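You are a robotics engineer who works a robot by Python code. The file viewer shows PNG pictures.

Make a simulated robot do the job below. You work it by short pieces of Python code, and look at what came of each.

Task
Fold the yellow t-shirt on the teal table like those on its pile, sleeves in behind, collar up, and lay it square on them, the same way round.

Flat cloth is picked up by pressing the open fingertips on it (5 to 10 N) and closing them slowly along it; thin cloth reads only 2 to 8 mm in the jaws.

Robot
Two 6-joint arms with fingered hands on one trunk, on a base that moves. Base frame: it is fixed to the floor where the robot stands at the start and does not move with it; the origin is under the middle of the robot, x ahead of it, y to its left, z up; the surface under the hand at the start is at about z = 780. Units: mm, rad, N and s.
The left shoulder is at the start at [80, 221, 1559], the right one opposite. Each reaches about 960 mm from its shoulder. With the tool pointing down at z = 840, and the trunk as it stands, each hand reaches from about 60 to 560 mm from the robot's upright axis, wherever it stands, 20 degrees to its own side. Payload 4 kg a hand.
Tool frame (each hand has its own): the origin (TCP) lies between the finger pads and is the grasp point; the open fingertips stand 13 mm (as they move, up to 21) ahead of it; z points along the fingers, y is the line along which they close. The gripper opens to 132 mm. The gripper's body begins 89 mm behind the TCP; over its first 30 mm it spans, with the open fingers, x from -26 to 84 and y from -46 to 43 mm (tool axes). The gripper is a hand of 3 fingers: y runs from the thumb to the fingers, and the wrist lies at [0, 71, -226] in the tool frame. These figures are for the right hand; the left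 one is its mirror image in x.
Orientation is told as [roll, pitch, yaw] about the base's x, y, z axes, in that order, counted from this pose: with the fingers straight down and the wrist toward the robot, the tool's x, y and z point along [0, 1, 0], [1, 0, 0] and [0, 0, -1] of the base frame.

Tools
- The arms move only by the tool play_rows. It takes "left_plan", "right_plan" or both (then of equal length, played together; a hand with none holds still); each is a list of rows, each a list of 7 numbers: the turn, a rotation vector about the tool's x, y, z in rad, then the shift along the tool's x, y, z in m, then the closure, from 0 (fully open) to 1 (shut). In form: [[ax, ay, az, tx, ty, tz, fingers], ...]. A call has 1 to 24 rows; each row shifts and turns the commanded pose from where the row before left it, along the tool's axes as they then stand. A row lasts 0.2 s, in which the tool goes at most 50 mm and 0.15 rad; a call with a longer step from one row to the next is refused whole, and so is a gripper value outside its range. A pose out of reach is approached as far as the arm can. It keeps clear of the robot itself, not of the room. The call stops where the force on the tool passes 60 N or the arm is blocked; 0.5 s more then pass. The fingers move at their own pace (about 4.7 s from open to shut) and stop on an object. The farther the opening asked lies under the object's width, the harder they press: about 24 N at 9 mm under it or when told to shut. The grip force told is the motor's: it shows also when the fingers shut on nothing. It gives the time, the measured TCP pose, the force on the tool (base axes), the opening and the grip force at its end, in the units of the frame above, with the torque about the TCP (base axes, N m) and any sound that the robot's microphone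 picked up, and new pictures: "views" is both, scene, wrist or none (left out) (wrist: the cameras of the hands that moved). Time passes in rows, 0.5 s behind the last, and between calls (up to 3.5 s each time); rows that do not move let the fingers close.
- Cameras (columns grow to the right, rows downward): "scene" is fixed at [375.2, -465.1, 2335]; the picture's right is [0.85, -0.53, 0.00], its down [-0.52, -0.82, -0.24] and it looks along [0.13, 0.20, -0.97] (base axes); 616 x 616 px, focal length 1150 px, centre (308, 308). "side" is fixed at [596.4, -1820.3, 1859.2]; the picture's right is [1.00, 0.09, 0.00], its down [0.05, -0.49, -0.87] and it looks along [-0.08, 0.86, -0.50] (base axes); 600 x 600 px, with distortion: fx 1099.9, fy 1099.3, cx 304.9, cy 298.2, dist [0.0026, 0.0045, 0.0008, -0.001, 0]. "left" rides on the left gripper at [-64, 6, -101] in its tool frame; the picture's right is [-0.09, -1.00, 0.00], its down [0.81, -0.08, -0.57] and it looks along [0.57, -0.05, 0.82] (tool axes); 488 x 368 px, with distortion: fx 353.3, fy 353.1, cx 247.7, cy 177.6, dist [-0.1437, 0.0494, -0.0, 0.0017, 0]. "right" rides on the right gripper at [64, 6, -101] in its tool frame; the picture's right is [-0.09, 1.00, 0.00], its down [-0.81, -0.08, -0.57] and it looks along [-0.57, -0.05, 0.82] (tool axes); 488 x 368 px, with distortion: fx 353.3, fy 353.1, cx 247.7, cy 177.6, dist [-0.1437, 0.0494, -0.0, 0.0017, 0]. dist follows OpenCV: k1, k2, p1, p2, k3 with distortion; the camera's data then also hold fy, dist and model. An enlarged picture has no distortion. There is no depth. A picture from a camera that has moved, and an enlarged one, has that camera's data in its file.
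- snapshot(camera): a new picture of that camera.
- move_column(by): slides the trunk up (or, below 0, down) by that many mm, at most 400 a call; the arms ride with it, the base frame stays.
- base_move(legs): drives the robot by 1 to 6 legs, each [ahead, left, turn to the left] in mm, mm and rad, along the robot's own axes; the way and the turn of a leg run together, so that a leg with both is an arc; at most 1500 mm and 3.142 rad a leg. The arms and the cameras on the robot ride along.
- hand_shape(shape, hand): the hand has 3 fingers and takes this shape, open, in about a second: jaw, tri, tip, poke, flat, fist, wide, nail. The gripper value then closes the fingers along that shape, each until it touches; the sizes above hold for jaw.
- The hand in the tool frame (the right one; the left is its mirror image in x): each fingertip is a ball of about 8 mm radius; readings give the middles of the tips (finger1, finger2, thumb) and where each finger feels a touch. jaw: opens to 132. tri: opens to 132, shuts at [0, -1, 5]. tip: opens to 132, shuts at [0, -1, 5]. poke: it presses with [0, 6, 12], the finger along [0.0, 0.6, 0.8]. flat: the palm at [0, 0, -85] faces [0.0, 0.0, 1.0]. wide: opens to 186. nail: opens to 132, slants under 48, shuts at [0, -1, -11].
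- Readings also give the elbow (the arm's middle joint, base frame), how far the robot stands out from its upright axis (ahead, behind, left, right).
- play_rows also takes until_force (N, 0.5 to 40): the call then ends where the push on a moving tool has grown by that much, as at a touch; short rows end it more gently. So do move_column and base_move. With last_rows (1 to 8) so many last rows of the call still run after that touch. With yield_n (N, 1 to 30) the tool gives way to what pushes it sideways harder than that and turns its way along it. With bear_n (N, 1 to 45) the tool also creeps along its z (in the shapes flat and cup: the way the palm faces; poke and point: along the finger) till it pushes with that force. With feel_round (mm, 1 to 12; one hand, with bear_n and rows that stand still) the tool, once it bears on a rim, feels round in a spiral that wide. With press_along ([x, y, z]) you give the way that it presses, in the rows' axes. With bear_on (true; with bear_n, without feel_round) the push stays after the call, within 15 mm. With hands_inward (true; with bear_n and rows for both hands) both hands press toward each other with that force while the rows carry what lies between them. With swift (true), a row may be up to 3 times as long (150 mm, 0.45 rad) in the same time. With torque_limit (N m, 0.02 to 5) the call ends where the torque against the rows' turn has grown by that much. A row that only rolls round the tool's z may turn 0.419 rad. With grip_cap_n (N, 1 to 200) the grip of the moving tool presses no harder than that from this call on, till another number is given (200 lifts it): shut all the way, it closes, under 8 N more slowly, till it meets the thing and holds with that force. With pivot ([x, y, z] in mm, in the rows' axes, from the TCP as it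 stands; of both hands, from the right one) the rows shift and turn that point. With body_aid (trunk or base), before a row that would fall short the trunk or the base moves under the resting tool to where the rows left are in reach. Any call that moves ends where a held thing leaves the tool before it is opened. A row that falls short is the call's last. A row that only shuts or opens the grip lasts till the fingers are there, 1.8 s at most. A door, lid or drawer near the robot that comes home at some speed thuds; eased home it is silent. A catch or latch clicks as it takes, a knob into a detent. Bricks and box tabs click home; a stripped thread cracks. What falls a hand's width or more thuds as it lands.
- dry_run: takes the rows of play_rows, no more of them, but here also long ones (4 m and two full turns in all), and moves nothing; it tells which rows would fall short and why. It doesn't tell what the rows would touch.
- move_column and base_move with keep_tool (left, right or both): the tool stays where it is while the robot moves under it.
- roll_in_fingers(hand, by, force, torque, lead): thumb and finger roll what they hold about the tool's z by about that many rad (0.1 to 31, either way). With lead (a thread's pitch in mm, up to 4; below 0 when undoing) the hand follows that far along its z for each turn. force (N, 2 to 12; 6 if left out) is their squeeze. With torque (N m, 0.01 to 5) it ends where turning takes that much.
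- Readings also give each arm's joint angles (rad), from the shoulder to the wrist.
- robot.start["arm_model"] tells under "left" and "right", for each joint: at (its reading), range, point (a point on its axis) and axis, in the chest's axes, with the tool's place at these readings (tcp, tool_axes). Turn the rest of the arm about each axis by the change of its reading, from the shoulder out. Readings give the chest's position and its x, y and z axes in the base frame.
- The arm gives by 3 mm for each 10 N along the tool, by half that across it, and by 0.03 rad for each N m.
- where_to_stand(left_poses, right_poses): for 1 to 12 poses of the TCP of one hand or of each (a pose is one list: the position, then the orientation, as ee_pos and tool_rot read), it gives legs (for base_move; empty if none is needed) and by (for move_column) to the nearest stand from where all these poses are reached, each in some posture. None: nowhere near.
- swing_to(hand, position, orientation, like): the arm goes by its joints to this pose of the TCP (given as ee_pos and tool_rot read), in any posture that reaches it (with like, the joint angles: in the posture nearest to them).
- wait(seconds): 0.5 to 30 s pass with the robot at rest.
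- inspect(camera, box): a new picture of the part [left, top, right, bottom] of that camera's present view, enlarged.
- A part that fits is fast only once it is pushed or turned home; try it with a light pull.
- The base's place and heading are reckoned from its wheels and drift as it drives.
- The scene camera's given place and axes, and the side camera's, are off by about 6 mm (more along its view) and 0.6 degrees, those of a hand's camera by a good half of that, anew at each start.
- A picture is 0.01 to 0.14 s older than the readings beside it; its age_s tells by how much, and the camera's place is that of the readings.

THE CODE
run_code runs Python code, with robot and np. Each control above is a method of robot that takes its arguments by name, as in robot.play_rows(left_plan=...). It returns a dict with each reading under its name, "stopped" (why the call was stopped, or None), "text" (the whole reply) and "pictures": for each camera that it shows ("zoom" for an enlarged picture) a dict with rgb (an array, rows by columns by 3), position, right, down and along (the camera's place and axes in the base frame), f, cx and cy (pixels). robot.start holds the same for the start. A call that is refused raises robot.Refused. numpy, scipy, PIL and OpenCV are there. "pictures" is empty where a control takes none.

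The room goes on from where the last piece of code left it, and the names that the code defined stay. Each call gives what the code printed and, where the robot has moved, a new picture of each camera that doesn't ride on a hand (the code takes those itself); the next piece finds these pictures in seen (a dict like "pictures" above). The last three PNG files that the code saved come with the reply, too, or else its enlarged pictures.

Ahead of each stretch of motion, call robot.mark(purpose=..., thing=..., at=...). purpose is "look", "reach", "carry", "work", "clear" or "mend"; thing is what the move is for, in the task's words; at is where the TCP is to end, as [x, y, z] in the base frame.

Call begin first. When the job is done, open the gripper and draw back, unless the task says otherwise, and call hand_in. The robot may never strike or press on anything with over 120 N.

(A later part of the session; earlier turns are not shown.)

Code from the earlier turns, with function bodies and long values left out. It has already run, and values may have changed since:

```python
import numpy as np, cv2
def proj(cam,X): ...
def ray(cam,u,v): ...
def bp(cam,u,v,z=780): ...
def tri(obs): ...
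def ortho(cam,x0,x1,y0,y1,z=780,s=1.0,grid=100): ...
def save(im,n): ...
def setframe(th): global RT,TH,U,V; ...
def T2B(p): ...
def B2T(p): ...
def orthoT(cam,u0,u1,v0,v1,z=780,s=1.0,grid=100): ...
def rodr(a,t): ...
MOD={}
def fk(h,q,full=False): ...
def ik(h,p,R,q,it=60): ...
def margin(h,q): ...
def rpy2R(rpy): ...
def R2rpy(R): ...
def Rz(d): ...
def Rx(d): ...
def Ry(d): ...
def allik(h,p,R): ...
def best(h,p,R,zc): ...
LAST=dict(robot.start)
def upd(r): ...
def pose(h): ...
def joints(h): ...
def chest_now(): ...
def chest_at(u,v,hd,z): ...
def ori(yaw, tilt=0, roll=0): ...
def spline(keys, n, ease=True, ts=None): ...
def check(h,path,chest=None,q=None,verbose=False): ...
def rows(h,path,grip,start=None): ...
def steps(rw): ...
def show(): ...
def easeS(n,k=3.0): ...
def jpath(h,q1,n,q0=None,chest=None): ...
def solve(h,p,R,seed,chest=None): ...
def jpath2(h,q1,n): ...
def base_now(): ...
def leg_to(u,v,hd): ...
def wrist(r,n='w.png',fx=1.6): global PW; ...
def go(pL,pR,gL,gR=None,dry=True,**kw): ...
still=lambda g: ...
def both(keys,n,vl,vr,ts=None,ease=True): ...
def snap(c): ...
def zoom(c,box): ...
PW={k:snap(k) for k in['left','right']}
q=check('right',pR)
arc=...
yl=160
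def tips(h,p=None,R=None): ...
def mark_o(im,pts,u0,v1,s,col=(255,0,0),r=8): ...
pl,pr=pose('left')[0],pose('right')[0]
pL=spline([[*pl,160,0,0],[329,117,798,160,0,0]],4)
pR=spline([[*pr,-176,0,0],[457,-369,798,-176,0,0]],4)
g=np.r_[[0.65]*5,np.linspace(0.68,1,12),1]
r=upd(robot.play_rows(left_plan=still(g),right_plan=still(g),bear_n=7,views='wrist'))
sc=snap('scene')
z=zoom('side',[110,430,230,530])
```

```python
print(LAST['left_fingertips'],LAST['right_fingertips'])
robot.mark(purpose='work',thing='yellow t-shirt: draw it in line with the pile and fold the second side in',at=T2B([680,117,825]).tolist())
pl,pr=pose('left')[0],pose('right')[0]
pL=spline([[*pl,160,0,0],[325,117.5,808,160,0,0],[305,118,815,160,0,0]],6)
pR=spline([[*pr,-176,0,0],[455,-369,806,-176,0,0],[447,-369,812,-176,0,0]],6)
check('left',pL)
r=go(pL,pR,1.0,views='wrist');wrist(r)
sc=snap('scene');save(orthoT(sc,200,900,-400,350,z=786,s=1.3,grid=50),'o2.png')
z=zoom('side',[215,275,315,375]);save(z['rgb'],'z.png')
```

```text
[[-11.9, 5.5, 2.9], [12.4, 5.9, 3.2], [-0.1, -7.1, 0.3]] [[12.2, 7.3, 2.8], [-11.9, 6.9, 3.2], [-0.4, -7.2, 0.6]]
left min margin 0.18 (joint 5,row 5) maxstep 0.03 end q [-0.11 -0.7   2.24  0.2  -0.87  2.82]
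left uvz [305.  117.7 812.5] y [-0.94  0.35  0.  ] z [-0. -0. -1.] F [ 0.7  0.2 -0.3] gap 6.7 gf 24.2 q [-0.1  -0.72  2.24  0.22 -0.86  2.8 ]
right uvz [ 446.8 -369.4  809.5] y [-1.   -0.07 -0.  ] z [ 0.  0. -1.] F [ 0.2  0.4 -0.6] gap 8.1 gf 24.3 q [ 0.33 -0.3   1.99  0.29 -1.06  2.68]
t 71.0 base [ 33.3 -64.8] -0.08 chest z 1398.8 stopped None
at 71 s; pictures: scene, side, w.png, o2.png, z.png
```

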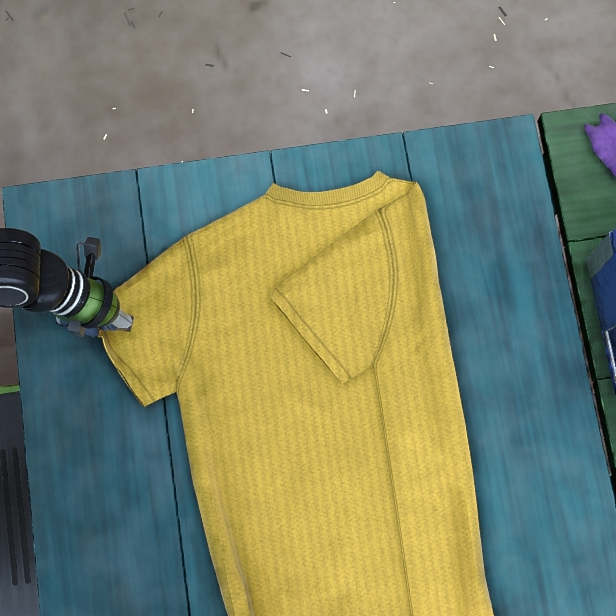

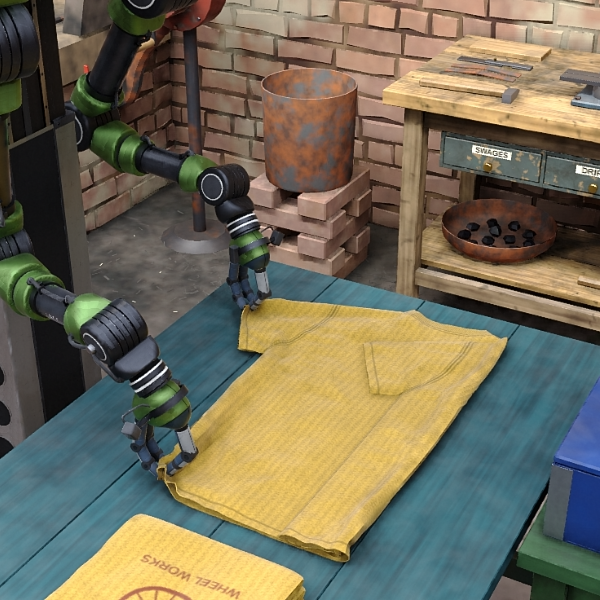

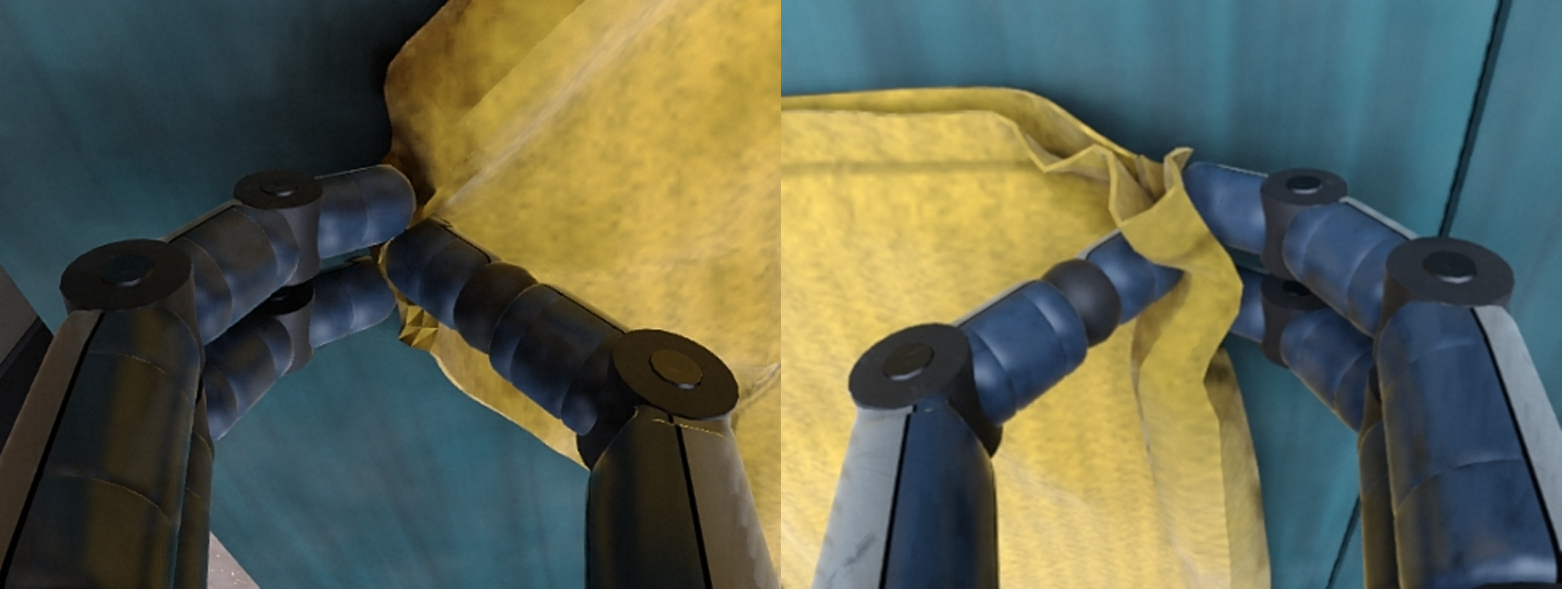

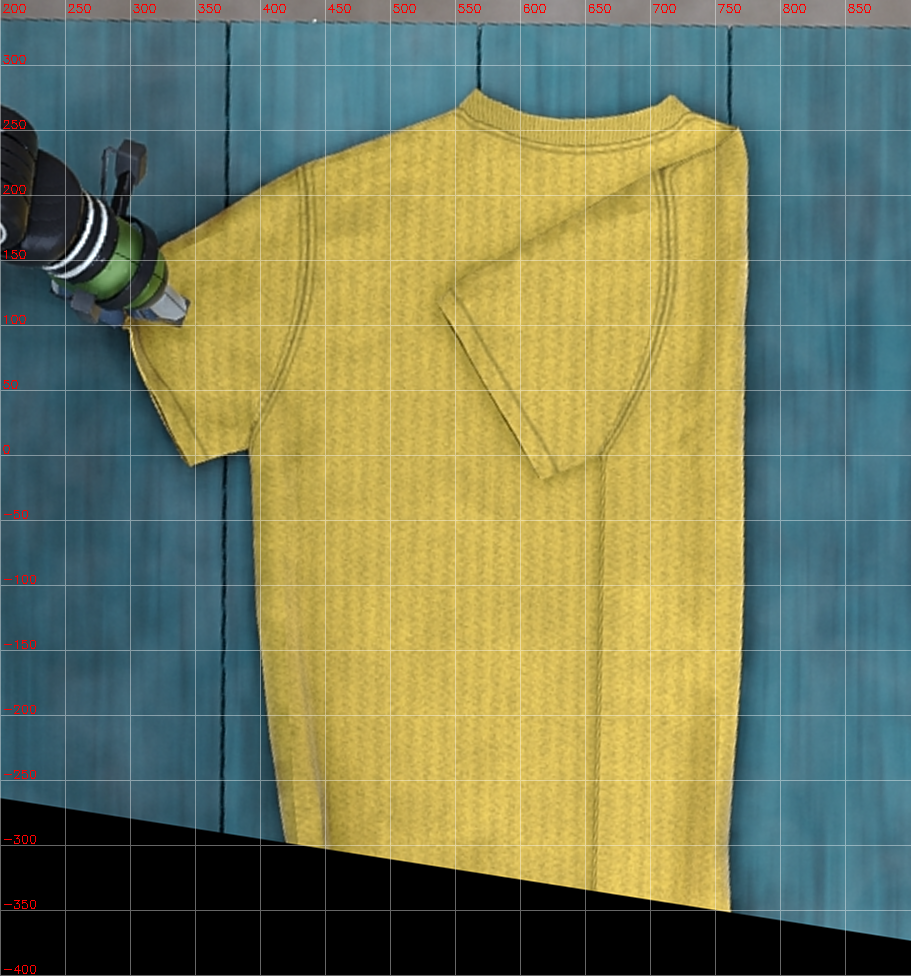

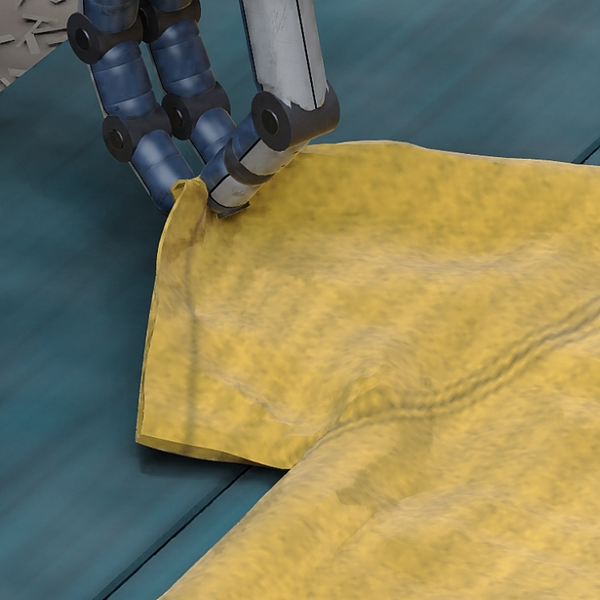

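```python
pl,pr=pose('left')[0],pose('right')[0]
kL=[[*pl,160,0,0],[284,119,818,160,0,0]];kR=[[*pr,-176,0,0],[439,-369,813,-176,0,0]];ts=[0,0.15]
for f in [0.2,0.4,0.6,0.8,1.0]:
    ph=f*np.pi
    kL.append([467-183*np.cos(ph),119,818+125*np.sin(ph)+8*f,160-2*np.sin(ph),-24*f**1.5,0])
    kR.append([477-38*np.cos(ph),-369,813+30*np.sin(ph)+13*f,-176+7*f,-45*f,0])
    ts.append(0.15+0.85*f)
pL=spline(kL,24,ts=ts);pR=spline(kR,24,ts=ts)
check('left',pL);check('right',pR);print(steps(rows('left',pL,1)))
r=go(pL,pR,1.0,views='wrist')
if r:
    wrist(r)
    sc=snap('scene');save(orthoT(sc,300,900,-400,350,z=788,s=1.3,grid=50),'o2.png')
    z=zoom('side',[150,380,370,600]);save(z['rgb'],'z.png')
```

```text
left min margin 0.10 (joint 2,row 8) maxstep 0.14 end q [-0.03  0.54  1.02  0.22 -1.32  2.84]
right min margin 0.18 (joint 5,row 18) maxstep 0.08 end q [ 0.19  0.39  1.19  0.1  -1.7   2.82]
(np.float64(0.033), np.float64(31.7))
left uvz [649.6 120.  824.3] y [-0.86  0.33  0.39] z [-0.41  0.01 -0.91] F [ 0.2 -1.2  2.1] gap 6.4 gf 24.3 q [-0.03  0.52  1.07  0.21 -1.34  2.84]
right uvz [ 514.2 -368.9  825.1] y [-0.69 -0.19  0.7 ] z [-0.71  0.   -0.7 ] F [ 0.8  1.5 -1.6] gap 7.8 gf 23.7 q [ 0.19  0.37  1.23  0.1  -1.72  2.82]
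t 77.1 base [ 33.3 -64.8] -0.08 chest z 1398.8 stopped None
at 77 s; pictures: scene, side, w.png, o2.png, z.png
```

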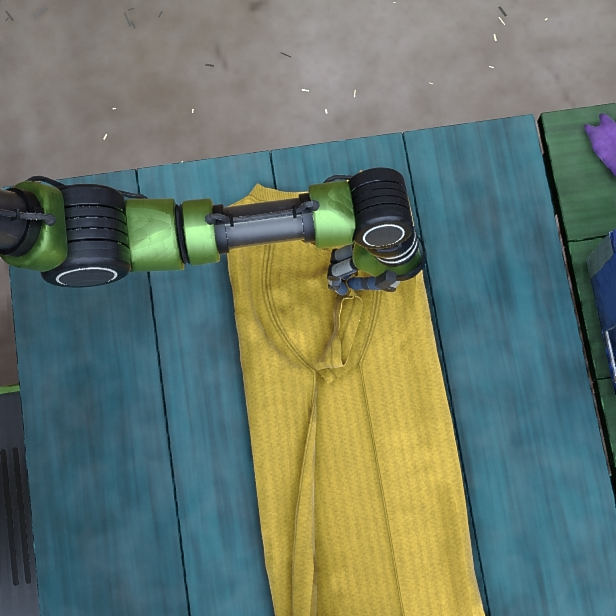

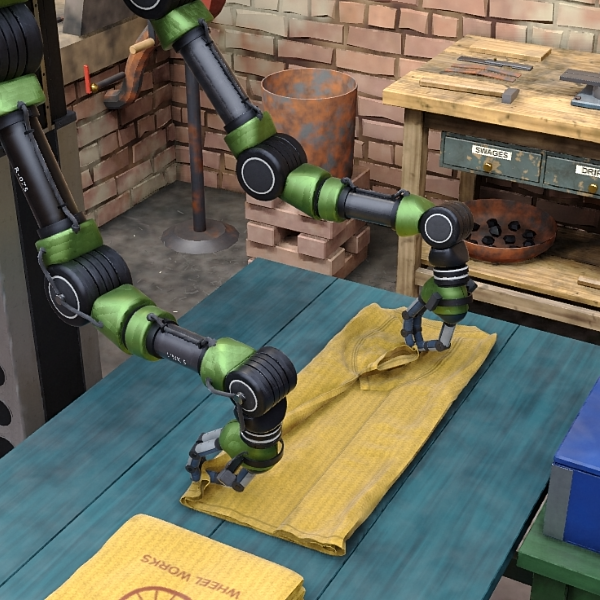

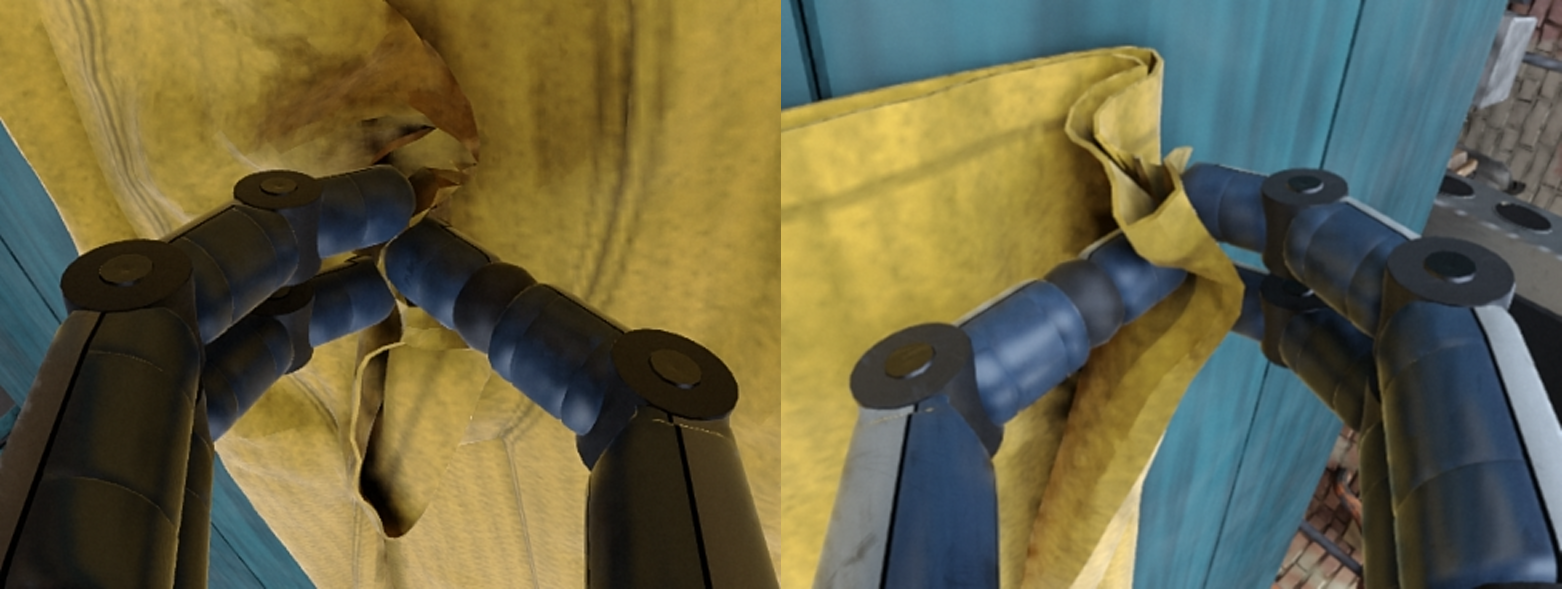

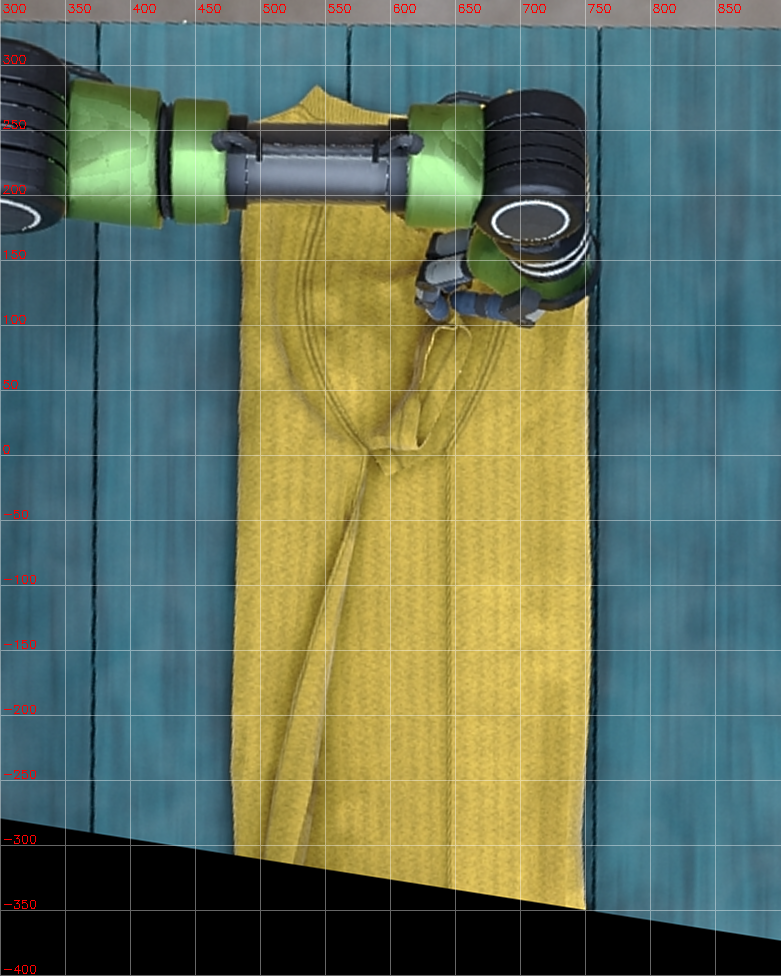

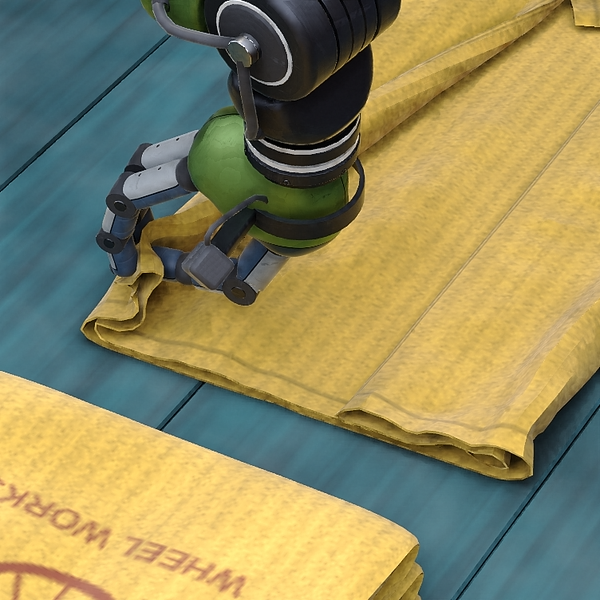

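```python
pl,pr=pose('left')[0],pose('right')[0]
pL=spline([[*pl,158,-24,0],[662,120,829,158,-24,0]],5)
pR=spline([[*pr,-169,-45,0],[541,-369,827,-169,-45,0]],5)
r=go(pL,pR,1.0)
robot.mark(purpose='clear',thing='yellow t-shirt: let go of the second fold',at=T2B([700,120,850]).tolist())
pl,pr=pose('left')[0],pose('right')[0]
pL=spline([[*pl,158,-24,0],[669,120,833,158,-24,0],[678,120,836,158,-22,0],[712,120,850,158,-12,0]],14,ts=[0,0.35,0.6,1],ease=False)
pR=spline([[*pr,-169,-45,0],[547,-369,832,-169,-45,0],[556,-369,836,-169,-43,0],[600,-369,852,-169,-28,0]],14,ts=[0,0.35,0.6,1],ease=False)
check('left',pL);check('right',pR)
r=go(pL,pR,np.r_[np.linspace(0.92,0.70,6),[0.70]*8],views='wrist')
if r:
    wrist(r)
    sc=snap('scene');save(orthoT(sc,300,900,-400,350,z=788,s=1.3,grid=50),'o2.png')
    z=zoom('side',[160,280,480,600]);save(z['rgb'],'z.png')
```

```text
left uvz [662.  120.4 829.5] y [-0.85  0.37  0.38] z [-0.41 -0.   -0.91] F [-0.5 -1.6  1.7] gap 6.4 gf 23.6 q [-0.02  0.56  1.    0.25 -1.33  2.8 ]
right uvz [ 541.2 -368.8  827.4] y [-0.69 -0.19  0.7 ] z [-0.71 -0.   -0.7 ] F [ 0.1  1.8 -1.8] gap 7.8 gf 23.6 q [ 0.18  0.45  1.11  0.1  -1.68  2.83]
t 78.4 base [ 33.3 -64.8] -0.08 chest z 1398.8 stopped None
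left min margin 0.21 (joint 5,row 0) maxstep 0.03 end q [-0.02  0.57  1.05  0.26 -1.18  2.76]
right min margin 0.17 (joint 5,row 5) maxstep 0.04 end q [ 0.18  0.43  1.27  0.16 -1.53  2.81]
left uvz [712.4 120.3 850.1] y [-0.91  0.38  0.19] z [-0.2   0.   -0.98] F [-0.2 -0.2  0.7] gap 39.5 gf 0.2 q [-0.02  0.56  1.09  0.26 -1.19  2.75]
right uvz [ 599.9 -369.6  852.2] y [-0.87 -0.19  0.46] z [-0.47 -0.   -0.88] F [-0.4  0.8 -1.4] gap 38.6 gf 0.1 q [ 0.18  0.42  1.3   0.16 -1.54  2.81]
t 81.9 base [ 33.3 -64.8] -0.08 chest z 1398.8 stopped None
at 82 s; pictures: scene, side, w.png, o2.png, z.png
```

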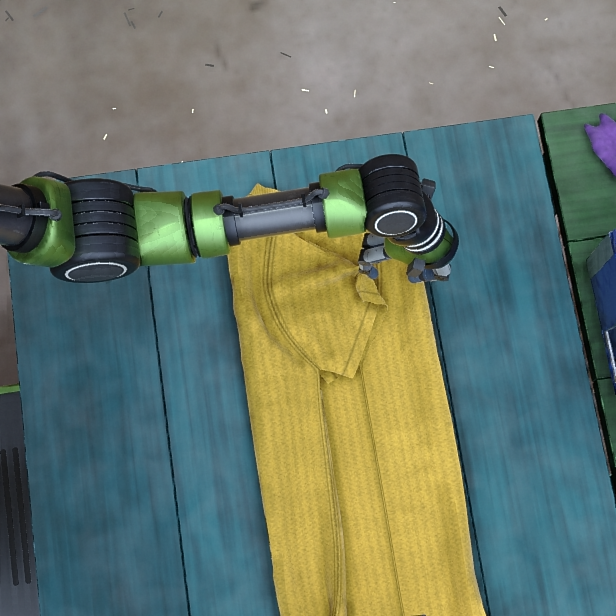

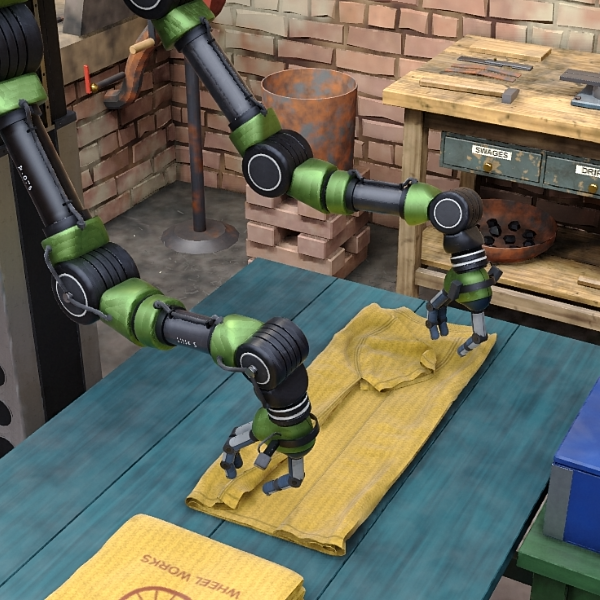

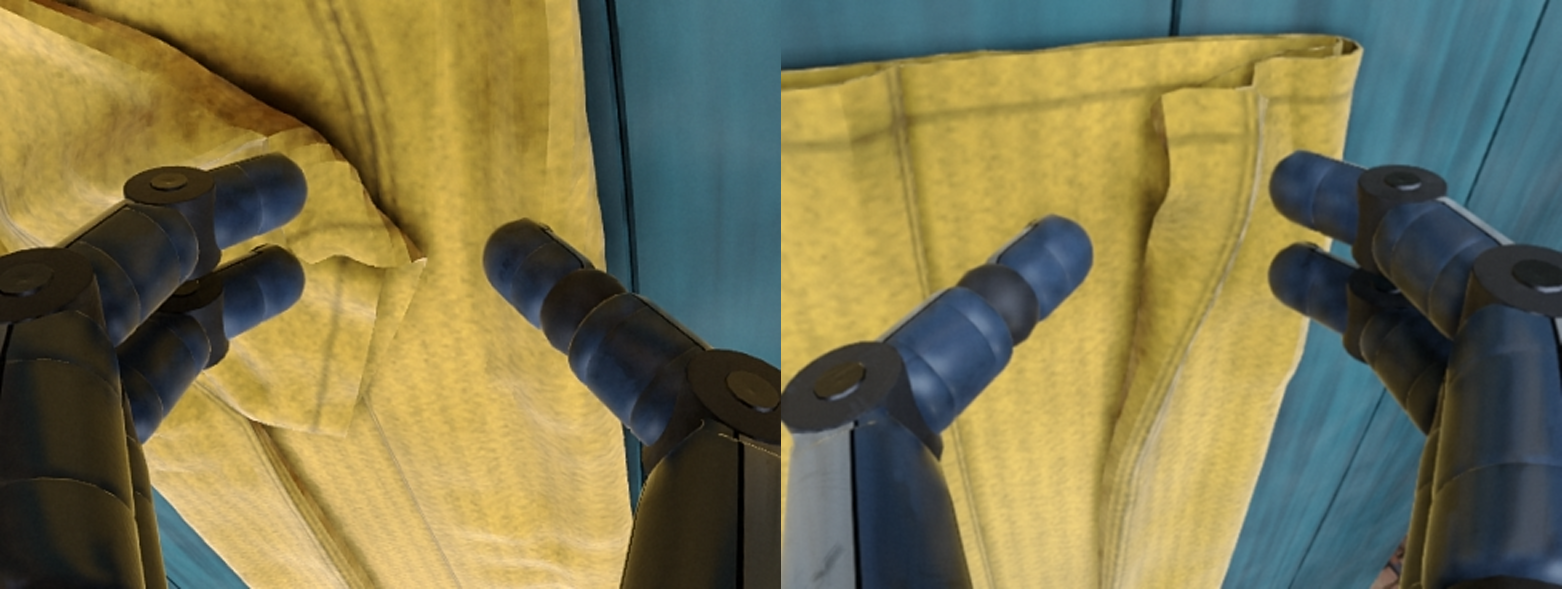

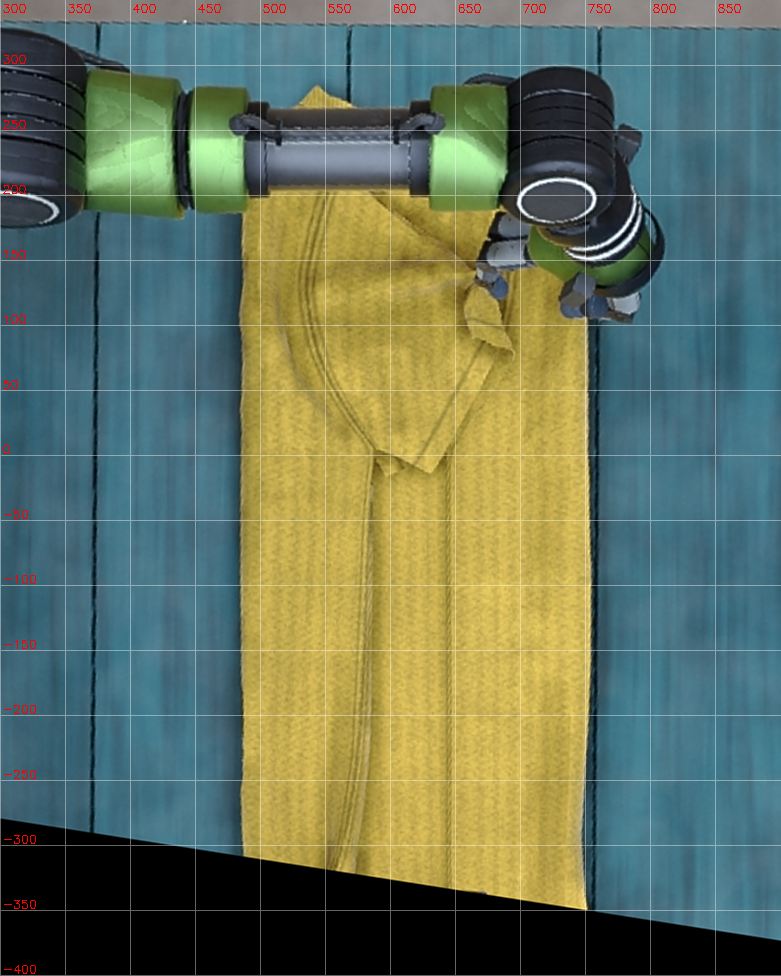

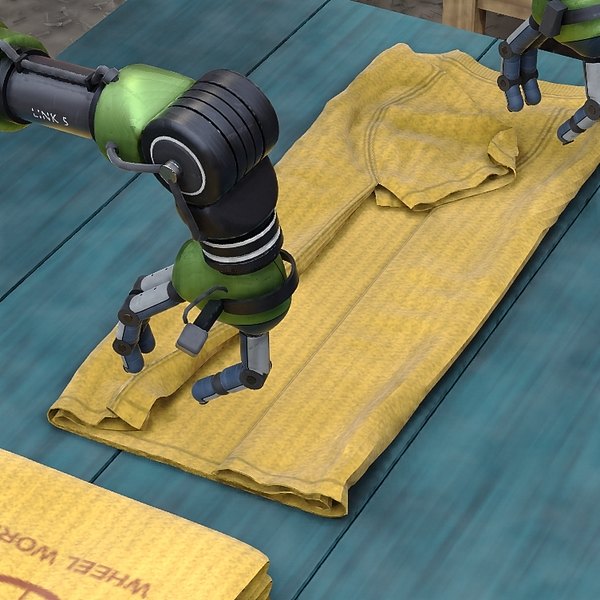

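```python
z=zoom('side',[180,455,280,555]);save(z['rgb'],'z.png')
z=zoom('side',[340,300,460,420]);save(z['rgb'],'z2.png')
a=orthoT(PW['right'],450,780,-430,-180,z=790,s=3,grid=20);save(a,'o1.png')
```

```text
at 82 s; pictures: z.png, z2.png, o1.png
```

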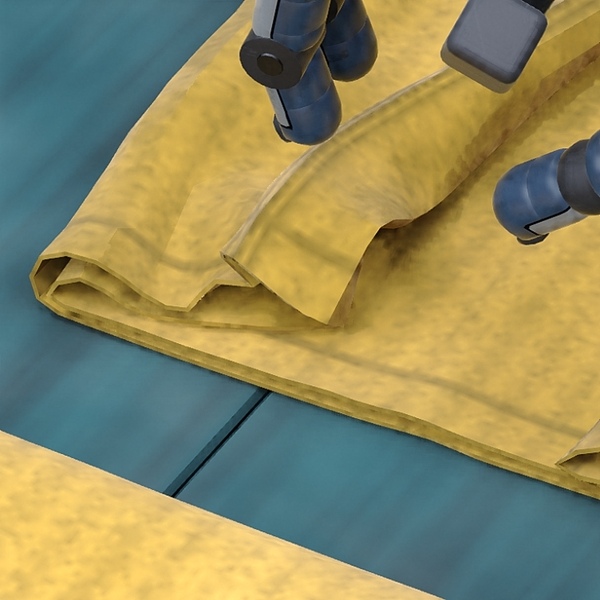

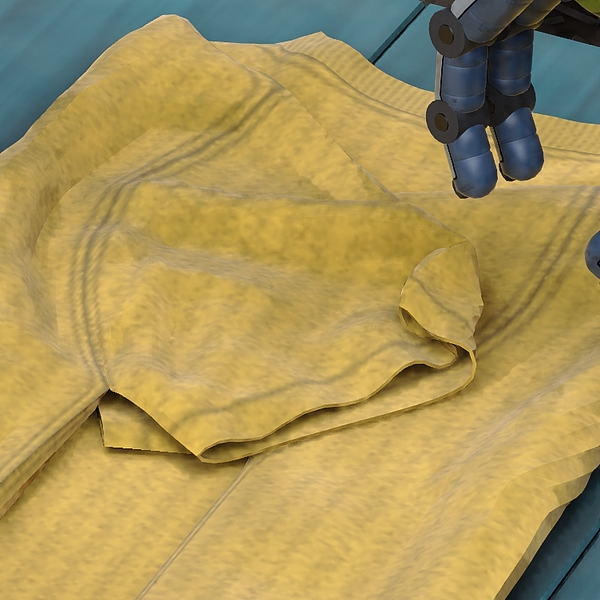

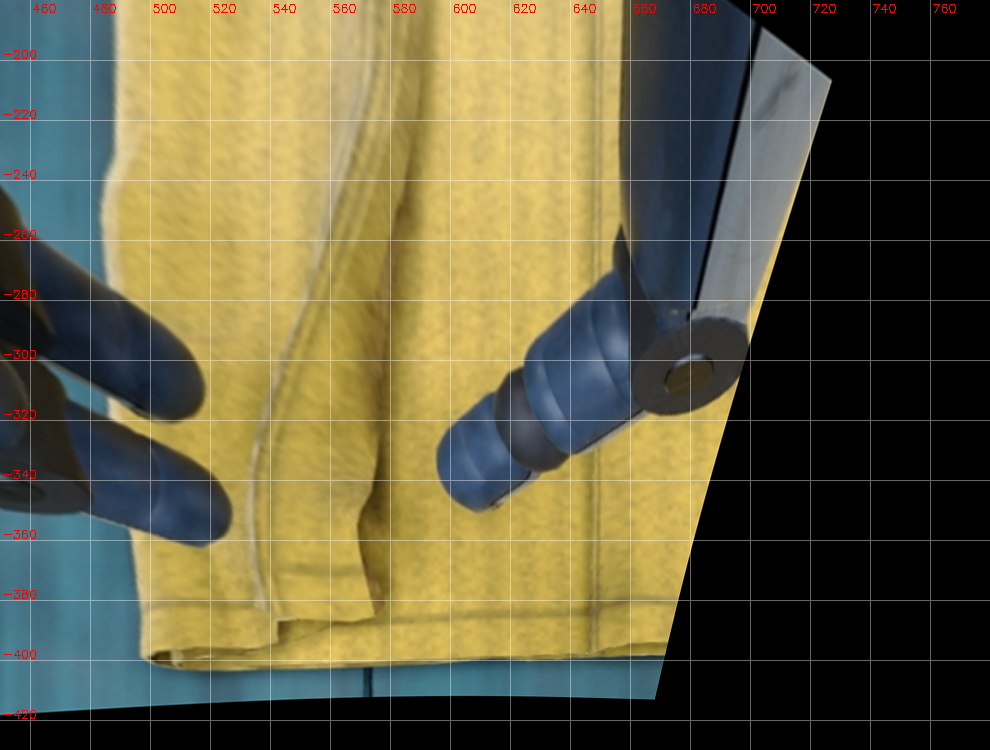

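```python
import itertools,time
def ik_fast(h,p,R,seed):
    q,e=ik(h,p,R,seed,it=40)
    return q if e<2e-3 else None
def seedfor(h,p,R):
    sh=MOD[h]['pt'][1];w=p+R@np.array([0,71,-226.])
    a=np.arctan2(w[1]-sh[1],w[0]-sh[0]);y=R[:,1];rel=(np.arctan2(y[1],y[0])-a+np.pi)%(2*np.pi)-np.pi
    s=1 if h=='left' else -1
    return np.array([s*a,0.3,1.4,0.5*np.sin(s*rel),-1.4,s*rel*0.92])
def segd(a,b,c,d):
    t=np.linspace(0,1,9)[:,None];P1=a+(b-a)*t;v=d-c
    s=np.clip((P1-c)@v/max(v@v,1e-6),0,1)[:,None];return np.linalg.norm(P1-(c+s*v),axis=1).min()
def caps(h,q):
    p,R,pts,ax=fk(h,q,True);sx=-1 if h=='left' else 1
    el=pts[2];wr=pts[4];f0=pts[3]
    cam=p+R@np.array([sx*66,6,-101.])
    return [(pts[1],el,62),(el,f0,68),(f0,wr,46),(wr,wr+1e-3,64),(wr,p-R[:,2]*120,46),(p-R[:,2]*120,p-R[:,2]*20,42),(cam,cam+1e-3,24)]
def clear(qL,qR):
    return min(segd(a,b,c,d)-r1-r2 for a,b,r1 in caps('left',qL) for c,d,r2 in caps('right',qR))
def base_ok(u,v,hd):
    m=1e9
    for leg in [(215,278),(253,278),(215,-850),(253,-850),(215,-900)]:
        d=np.abs(Rz(-hd)[:2,:2]@(np.array(leg)-[u,v]))-170
        m=min(m,np.linalg.norm(np.maximum(d,0))+min(d.max(),0)-120)
    return m
def evalpose(st,PL,PR):
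    c,Rc=chest_at(*st);out=[]
    for h,(p,R) in(('left',PL),('right',PR)):
        pp=Rc.T@(np.array(p,float)-c);RR=Rc.T@R
        w=pp+RR@np.array([0,71,-226.])
        if np.linalg.norm(w-MOD[h]['pt'][1])>700: return None
        q=ik_fast(h,pp,RR,seedfor(h,pp,RR))
        if q is None: return None
        out.append(q)
    m=min(margin('left',out[0]).min(),margin('right',out[1]).min())
    if m<0.03: return None
    return m,clear(*out),out
UN,UF=510,728
def keyposes(far,yl,yr):
    uL,uR=(UF,UN) if far=='left' else (UN,UF)
    mk=lambda v,z,roll=0,tilt=0:(((uL,v,z),ori(yl,tilt,roll)),((uR,v,z),ori(yr,tilt,roll)))
    return dict(hem=mk(-378,800),hemend=mk(-805,860),sh=mk(-175,800),apex=mk(-480,1140,0,15),end=mk(-770,900,15))
t0=time.time()
RES={}
for far in['left','right']:
    K=keyposes(far,90,-90)
    for st in itertools.product([40,110],[-200,-300,-400,-500],[-30,-15,0,15,30],[1300,1400,1500,1585]):
        if base_ok(*st[:3])<25: continue
        ok={}
        for k,(a,b) in K.items():
            e=evalpose(st,a,b)
            if e and e[1]>10: ok[k]=(round(e[0],2),round(e[1]))
        RES[(far,st)]=ok
print(time.time()-t0)
for k,v in RES.items():
    if len(v)>=2 or 'apex' in v or 'end' in v: print(k,{a:(float(b[0]),b[1]) for a,b in v.items()})
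```

```text
1.3964645862579346
('left', (40, -200, -30, 1400)) {'hem': (0.42, 83), 'sh': (0.5, 24)}
('left', (40, -200, -30, 1585)) {'apex': (0.13, 77)}
('left', (40, -200, -15, 1585)) {'apex': (0.07, 77)}
('left', (40, -300, -30, 1500)) {'apex': (0.08, 56)}
('left', (40, -300, -30, 1585)) {'apex': (0.25, 63)}
('left', (40, -300, -15, 1585)) {'apex': (0.21, 75)}
('left', (40, -300, 0, 1585)) {'apex': (0.16, 77)}
('left', (40, -400, -30, 1500)) {'apex': (0.2, 21)}
('left', (40, -400, -30, 1585)) {'apex': (0.38, 26)}
('left', (40, -400, -15, 1500)) {'apex': (0.15, 32)}
('left', (40, -400, -15, 1585)) {'apex': (0.35, 39)}
('left', (40, -400, 0, 1500)) {'apex': (0.11, 37)}
('left', (40, -400, 0, 1585)) {'apex': (0.33, 49)}
('left', (40, -400, 15, 1500)) {'apex': (0.06, 44)}
('left', (40, -400, 15, 1585)) {'apex': (0.25, 66)}
('left', (40, -500, 0, 1585)) {'apex': (0.46, 12)}
('left', (40, -500, 15, 1585)) {'apex': (0.33, 26)}
('left', (110, -200, -30, 1400)) {'hem': (0.36, 83), 'sh': (0.45, 16)}
('left', (110, -200, -30, 1500)) {'hem': (0.6, 83), 'sh': (0.69, 45)}
('left', (110, -200, -30, 1585)) {'apex': (0.06, 77)}
('left', (110, -200, -15, 1400)) {'hem': (0.33, 83), 'sh': (0.54, 37)}
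('left', (110, -200, 0, 1300)) {'hem': (0.08, 83), 'sh': (0.4, 19)}
('left', (110, -300, -30, 1585)) {'apex': (0.2, 74)}
('left', (110, -300, -15, 1585)) {'apex': (0.19, 77)}
('left', (110, -300, 0, 1400)) {'hem': (0.5, 83), 'sh': (0.5, 18)}
('left', (110, -300, 0, 1585)) {'apex': (0.16, 77)}
('left', (110, -300, 15, 1585)) {'apex': (0.08, 77)}
('left', (110, -400, -30, 1500)) {'hem': (0.69, 46), 'apex': (0.15, 26)}
('left', (110, -400, -30, 1585)) {'apex': (0.35, 35)}
('left', (110, -400, -15, 1500)) {'hem': (0.8, 67), 'apex': (0.13, 38)}
('left', (110, -400, -15, 1585)) {'apex': (0.35, 45)}
('left', (110, -400, 0, 1500)) {'apex': (0.08, 43)}
('left', (110, -400, 0, 1585)) {'apex': (0.23, 50)}
('left', (110, -400, 15, 1585)) {'apex': (0.09, 54)}
('left', (110, -500, 0, 1585)) {'apex': (0.34, 12)}
('left', (110, -500, 15, 1585)) {'apex': (0.18, 17)}
('left', (110, -500, 30, 1585)) {'apex': (0.05, 23)}
('right', (40, -400, 30, 1400)) {'hem': (0.57, 44), 'sh': (0.36, 83)}
('right', (40, -500, -15, 1500)) {'apex': (0.14, 24)}
('right', (40, -500, -15, 1585)) {'apex': (0.29, 43)}
('right', (40, -500, 0, 1500)) {'apex': (0.18, 19)}
('right', (40, -500, 0, 1585)) {'apex': (0.4, 29)}
('right', (40, -500, 15, 1500)) {'apex': (0.22, 14)}
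('right', (40, -500, 15, 1585)) {'apex': (0.42, 18)}
('right', (110, -300, 15, 1400)) {'hem': (0.47, 18), 'sh': (0.41, 83)}
('right', (110, -300, 30, 1500)) {'hem': (0.62, 21), 'sh': (0.66, 83)}
('right', (110, -400, 30, 1400)) {'hem': (0.53, 39), 'sh': (0.28, 83)}
('right', (110, -500, 0, 1500)) {'apex': (0.14, 25)}
('right', (110, -500, 0, 1585)) {'apex': (0.28, 30)}
('right', (110, -500, 15, 1500)) {'apex': (0.2, 18)}
('right', (110, -500, 15, 1585)) {'apex': (0.42, 23)}
at 82 s; pictures: none, as the robot has not moved
```

```python
t0=time.time()
for far in['left','right']:
  for yl,yr in [(90,-90),(90,90),(-90,-90),(-90,90)]:
    K=keyposes(far,yl,yr)
    for key in['hemend','end']:
        good=[]
        for st in itertools.product([-60,20,80,140],[-380,-440,-500,-535],[-45,-30,-15,0,15,30],[1280,1340,1400,1460,1520]):
            if base_ok(*st[:3])<20: continue
            e=evalpose(st,*K[key])
            if e: good.append((min(e[0]*150,e[1]),st,round(e[0],2),round(e[1])))
        good.sort(key=lambda x:-x[0])
        print(far,yl,yr,key,len(good),[(g[1],float(g[2]),g[3]) for g in good[:5]])
print(time.time()-t0)
```

```text
left 90 -90 hemend 22 [((80, -535, -45, 1520), 0.51, 83), ((140, -440, -45, 1520), 0.34, 83), ((80, -535, -45, 1460), 0.34, 83), ((20, -535, -45, 1400), 0.32, 83), ((80, -500, -45, 1460), 0.31, 83)]
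left 90 -90 end 18 [((80, -535, -45, 1520), 0.37, 83), ((80, -535, -45, 1460), 0.23, 83), ((20, -535, -45, 1400), 0.23, 72), ((20, -500, -45, 1400), 0.2, 83), ((80, -500, -45, 1460), 0.2, 83)]
left 90 90 hemend 51 [((140, -380, -45, 1460), 0.59, 60), ((140, -380, -45, 1400), 0.46, 58), ((140, -440, -45, 1520), 0.65, 53), ((140, -380, -45, 1340), 0.33, 60), ((140, -440, -30, 1400), 0.32, 49)]
left 90 90 end 41 [((140, -380, -45, 1460), 0.42, 62), ((140, -440, -45, 1520), 0.52, 53), ((140, -440, -45, 1460), 0.36, 52), ((80, -380, -45, 1400), 0.34, 50), ((140, -440, -30, 1460), 0.3, 55)]
left -90 -90 hemend 0 []
left -90 -90 end 0 []
left -90 90 hemend 0 []
left -90 90 end 0 []
right 90 -90 hemend 40 [((140, -535, 0, 1520), 0.46, -29), ((80, -535, 0, 1460), 0.42, -31), ((140, -500, -15, 1460), 0.41, -37), ((140, -500, 0, 1520), 0.44, -38), ((20, -535, 0, 1340), 0.27, -39)]
right 90 -90 end 35 [((20, -535, 0, 1340), 0.21, -50), ((80, -535, 0, 1460), 0.31, -51), ((80, -535, 0, 1400), 0.19, -55), ((80, -500, -15, 1340), 0.2, -55), ((140, -535, 0, 1460), 0.21, -56)]
right 90 90 hemend 82 [((140, -380, 0, 1280), 0.23, -26), ((140, -500, 15, 1280), 0.06, -27), ((140, -440, 0, 1280), 0.15, -27), ((80, -440, 15, 1280), 0.19, -31), ((80, -380, 0, 1280), 0.29, -35)]
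right 90 90 end 72 [((140, -380, 0, 1340), 0.16, -27), ((140, -380, -15, 1280), 0.1, -36), ((140, -440, 0, 1340), 0.09, -42), ((80, -440, 0, 1280), 0.05, -43), ((140, -440, -15, 1280), 0.04, -48)]
right -90 -90 hemend 0 []
right -90 -90 end 0 []
right -90 90 hemend 0 []
right -90 90 end 0 []
3.0195858478546143
at 82 s; pictures: none, as the robot has not moved
```

```python
def ev(st,v,z,yl=90,yr=-90,tilt=0,roll=0):
    return evalpose(st,((UF,v,z),ori(yl,tilt,roll)),((UN,v,z),ori(yr,tilt,roll)))
def score(st,pts):
    s=1e9
    for p in pts:
        e=ev(st,*p)
        if not e: return -1
        s=min(s,e[0]*150,e[1])
    return s
up=[(-165,797,90,-90,0,0),(-260,900,90,-95,4,0),(-370,1010,90,-105,10,0),(-470,1100,90,-110,14,0)]
dn=[(-470,1100,90,-110,14,0),(-560,1050,90,-108,12,4),(-650,985,90,-102,7,8),(-720,935,90,-96,3,12),(-775,895,90,-90,0,15)]
t0=time.time()
for zc in[1470,1510,1550,1585]:
    for k in[0,1,2]:
        C=sorted([(round(score((u,v,hd,zc),up+dn[:k+1])),u,v,hd) for u in[80,105,125] for v in[-180,-240,-300,-360] for hd in[-35,-25,-15,-5]],reverse=True)[:3]
        B=sorted([(round(score((u,v,hd,zc),dn[k:]+[(-805,858)])),u,v,hd,round(base_ok(u,v,hd))) for u in[80,105,125] for v in[-380,-420,-460,-500] for hd in[-55,-45,-35] if base_ok(u,v,hd)>35],reverse=True)[:3]
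        print(zc,k,C,B)
print(time.time()-t0)
```

```text
1470 0 [(24, 80, -240, -25), (23, 105, -240, -25), (23, 80, -240, -15)] [(-1, 125, -380, -35, 118), (-1, 125, -380, -45, 127), (-1, 125, -380, -55, 148)]
1470 1 [(19, 80, -240, -25), (16, 80, -180, -35), (15, 105, -240, -25)] [(19, 105, -420, -45, 99), (19, 105, -460, -45, 66), (17, 125, -460, -45, 55)]
1470 2 [(6, 105, -240, -35), (-1, 125, -180, -5), (-1, 125, -180, -15)] [(34, 80, -500, -45, 53), (30, 80, -460, -45, 81), (29, 125, -500, -55, 48)]
1510 0 [(35, 105, -240, -15), (34, 125, -240, -15), (33, 105, -240, -25)] [(-1, 125, -380, -35, 118), (-1, 125, -380, -45, 127), (-1, 125, -380, -55, 148)]
1510 1 [(26, 105, -240, -25), (26, 105, -300, -15), (23, 125, -240, -25)] [(26, 125, -460, -45, 55), (23, 105, -460, -45, 66), (3, 105, -500, -45, 35)]
1510 2 [(-1, 125, -180, -5), (-1, 125, -180, -15), (-1, 125, -180, -25)] [(49, 80, -500, -45, 53), (41, 125, -500, -55, 48), (40, 105, -500, -45, 35)]
1550 0 [(35, 125, -180, -25), (-1, 125, -180, -5), (-1, 125, -180, -15)] [(-1, 125, -380, -35, 118), (-1, 125, -380, -45, 127), (-1, 125, -380, -55, 148)]
1550 1 [(21, 125, -180, -25), (-1, 125, -180, -5), (-1, 125, -180, -15)] [(-1, 125, -380, -35, 118), (-1, 125, -380, -45, 127), (-1, 125, -380, -55, 148)]
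1550 2 [(-1, 125, -180, -5), (-1, 125, -180, -15), (-1, 125, -180, -25)] [(-1, 125, -380, -35, 118), (-1, 125, -380, -45, 127), (-1, 125, -380, -55, 148)]
1585 0 [(-1, 125, -180, -5), (-1, 125, -180, -15), (-1, 125, -180, -25)] [(-1, 125, -380, -35, 118), (-1, 125, -380, -45, 127), (-1, 125, -380, -55, 148)]
1585 1 [(-1, 125, -180, -5), (-1, 125, -180, -15), (-1, 125, -180, -25)] [(-1, 125, -380, -35, 118), (-1, 125, -380, -45, 127), (-1, 125, -380, -55, 148)]
1585 2 [(-1, 125, -180, -5), (-1, 125, -180, -15), (-1, 125, -180, -25)] [(-1, 125, -380, -35, 118), (-1, 125, -380, -45, 127), (-1, 125, -380, -55, 148)]
6.480834007263184
at 82 s; pictures: none, as the robot has not moved
```

```python
stC=(102,-240,-25,1505)
print('hem from C',ev(stC,-378,797)[:2],ev(stC,-560,905)[:2],ev((105,-460,-45,1505),-560,905)[:2],ev((105,-460,-45,1505),-805,858)[:2],base_ok(*stC[:3]))
robot.mark(purpose='reach',thing='yellow t-shirt: both hem corners of the folded strip',at=T2B([728,-378,797]).tolist())
r=upd(robot.move_column(by=106));show()
pr=pose('right')[0]
pR=spline([[*pr,-169,-28,0],[515,-378,900,-90,0,0]],13)
q=check('right',pR);print(steps(rows('right',pR,0.7)))
# the same pose seen from the stands on the way
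for f in [0.25,0.5,0.75,1]:
    ch=chest_at(33+f*69,-65-175*f,-25*f,1505);q=check('right',pR[-1:],ch,q);print(round(clear(joints('left'),q)))
```

```text
Traceback (most recent call last):
  File "code35", line 3, in <module>
    print('hem from C',ev(stC,-378,797)[:2],ev(stC,-560,905)[:2],ev((105,-460,-45,1505),-560,905)[:2],ev((105,-460,-45,1505),-805,858)[:2],base_ok(*stC[:3]))
                       ~~~~~~~~~~~~~~~~^^^^
TypeError: 'NoneType' object is not subscriptable
at 82 s; pictures: none, as the robot has not moved
```

```python
f=lambda e:None if not e else (round(float(e[0]),2),round(e[1]))
for st in [(102,-240,-25,1505),(102,-240,-25,1480),(110,-270,-25,1500),(110,-270,-30,1500),(110,-300,-30,1505),(105,-300,-35,1505),(105,-260,-35,1505),(105,-240,-45,1505),(105,-200,-45,1505)]:
    print(st,[f(ev(st,*p)) for p in [(-378,797),(-450,890),(-560,905),(-165,797)]])
for st in [(105,-460,-45,1505),(105,-480,-45,1505),(90,-490,-45,1505)]:
    print(st,[f(ev(st,*p)) for p in [(-500,905),(-560,905),(-805,858),(-820,858)]],round(base_ok(*st[:3])))
```

```text
(102, -240, -25, 1505) [None, (0.34, 83), None, (0.68, 32)]
(102, -240, -25, 1480) [(0.61, 83), (0.28, 83), None, (0.61, 25)]
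(110, -270, -25, 1500) [(0.7, 83), (0.37, 83), (0.18, 83), (0.61, 16)]
(110, -270, -30, 1500) [(0.71, 83), (0.38, 83), (0.2, 83), None]
(110, -300, -30, 1505) [(0.77, 83), (0.43, 83), (0.24, 83), None]
(105, -300, -35, 1505) [(0.78, 83), (0.44, 83), (0.27, 83), None]
(105, -260, -35, 1505) [(0.72, 83), (0.39, 83), (0.22, 83), None]
(105, -240, -45, 1505) [(0.68, 83), (0.39, 83), (0.26, 83), None]
(105, -200, -45, 1505) [(0.67, 83), (0.35, 83), (0.24, 83), None]
(105, -460, -45, 1505) [(0.46, 21), (0.49, 48), (0.38, 83), None] 66
(105, -480, -45, 1505) [(0.43, 12), (0.52, 39), (0.39, 83), (0.38, 83)] 50
(90, -490, -45, 1505) [(0.42, 8), (0.51, 35), (0.43, 83), (0.42, 83)] 53
at 82 s; pictures: none, as the robot has not moved
```

```python
robot.mark(purpose='reach',thing='yellow t-shirt: both hem corners of the folded strip',at=T2B([728,-378,797]).tolist())
r=upd(robot.move_column(by=104));show()
pl,pr=pose('left')[0],pose('right')[0]
pL=spline([[*pl,158,-12,0],[720,-70,935,128,0,0]],13)
pR=spline([[*pr,-169,-28,0],[520,-378,895,-90,0,0]],13)
qa=check('left',pL);qb=check('right',pR);print(steps(rows('right',pR,0.7)))
for f_ in [0.25,0.5,0.75,1]:
    ch=chest_at(33+f_*67,-65-175*f_,-45*f_,1503);qa=check('left',pL[-1:],ch,qa);qb=check('right',pR[-1:],ch,qb);print(round(clear(qa,qb)),round(base_ok(33+f_*67,-65-175*f_,-45*f_)))
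r=go(pL,pR,0.70,views='wrist')
if r:
    wrist(r)
    sc=snap('scene');save(orthoT(sc,300,900,-400,350,z=788,s=1.3,grid=50),'o2.png')
```

```text
left uvz [712.  120.1 953.7] y [-0.91  0.38  0.19] z [-0.2   0.   -0.98] F [-0.1 -0.   1.1] gap 39.5 gf 0.0 q [-0.02  0.55  1.09  0.26 -1.19  2.75]
right uvz [ 600.2 -369.4  955.7] y [-0.87 -0.19  0.46] z [-0.47 -0.   -0.88] F [ 0.3  0.7 -1.1] gap 38.6 gf 0.1 q [ 0.18  0.42  1.3   0.16 -1.54  2.81]
t 83.8 base [ 33.3 -64.8] -0.08 chest z 1502.3 stopped None
left min margin 0.26 (joint 5,row 0) maxstep 0.04 end q [-0.3   0.61  0.91  0.46 -0.97  2.37]
right min margin 0.14 (joint 4,row 12) maxstep 0.14 end q [ 0.39  0.14  1.5   0.67 -1.86  1.31]
(np.float64(0.133), np.float64(9.2))
left min margin 0.65 (joint 5,row 0) maxstep 0.39 end q [-0.01  0.36  1.3   0.48 -1.14  2.35]
right min margin 0.24 (joint 4,row 0) maxstep 0.35 end q [ 0.04  0.17  1.45  0.69 -1.76  1.42]
275 122
left min margin 0.74 (joint 5,row 0) maxstep 0.33 end q [ 0.32  0.19  1.55  0.52 -1.27  2.27]
right min margin 0.33 (joint 4,row 0) maxstep 0.31 end q [-0.27  0.23  1.37  0.7  -1.68  1.5 ]
275 165
left min margin 0.62 (joint 4,row 0) maxstep 0.38 end q [ 0.71  0.07  1.7   0.59 -1.39  2.12]
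right min margin 0.41 (joint 4,row 0) maxstep 0.28 end q [-0.55  0.31  1.26  0.7  -1.6   1.54]
245 178
left min margin 0.48 (joint 4,row 0) maxstep 0.43 end q [ 1.13  0.01  1.76  0.65 -1.53  1.94]
right min margin 0.48 (joint 4,row 0) maxstep 0.25 end q [-0.8   0.39  1.14  0.7  -1.53  1.56]
193 180
left uvz [720.5 -70.4 935.6] y [-0.62  0.79  0.  ] z [-0.  0. -1.] F [ 0.2  1.  -0.2] gap 39.5 gf 0.1 q [-0.3   0.6   0.94  0.46 -0.98  2.38]
right uvz [ 519.3 -378.3  895.5] y [-0.01 -1.    0.  ] z [ 0. -0. -1.] F [-0.2  0.2  0.1] gap 38.6 gf 0.1 q [ 0.39  0.13  1.52  0.67 -1.87  1.32]
t 87.3 base [ 33.3 -64.8] -0.08 chest z 1502.3 stopped None
at 87 s; pictures: scene, side, w.png, o2.png
```

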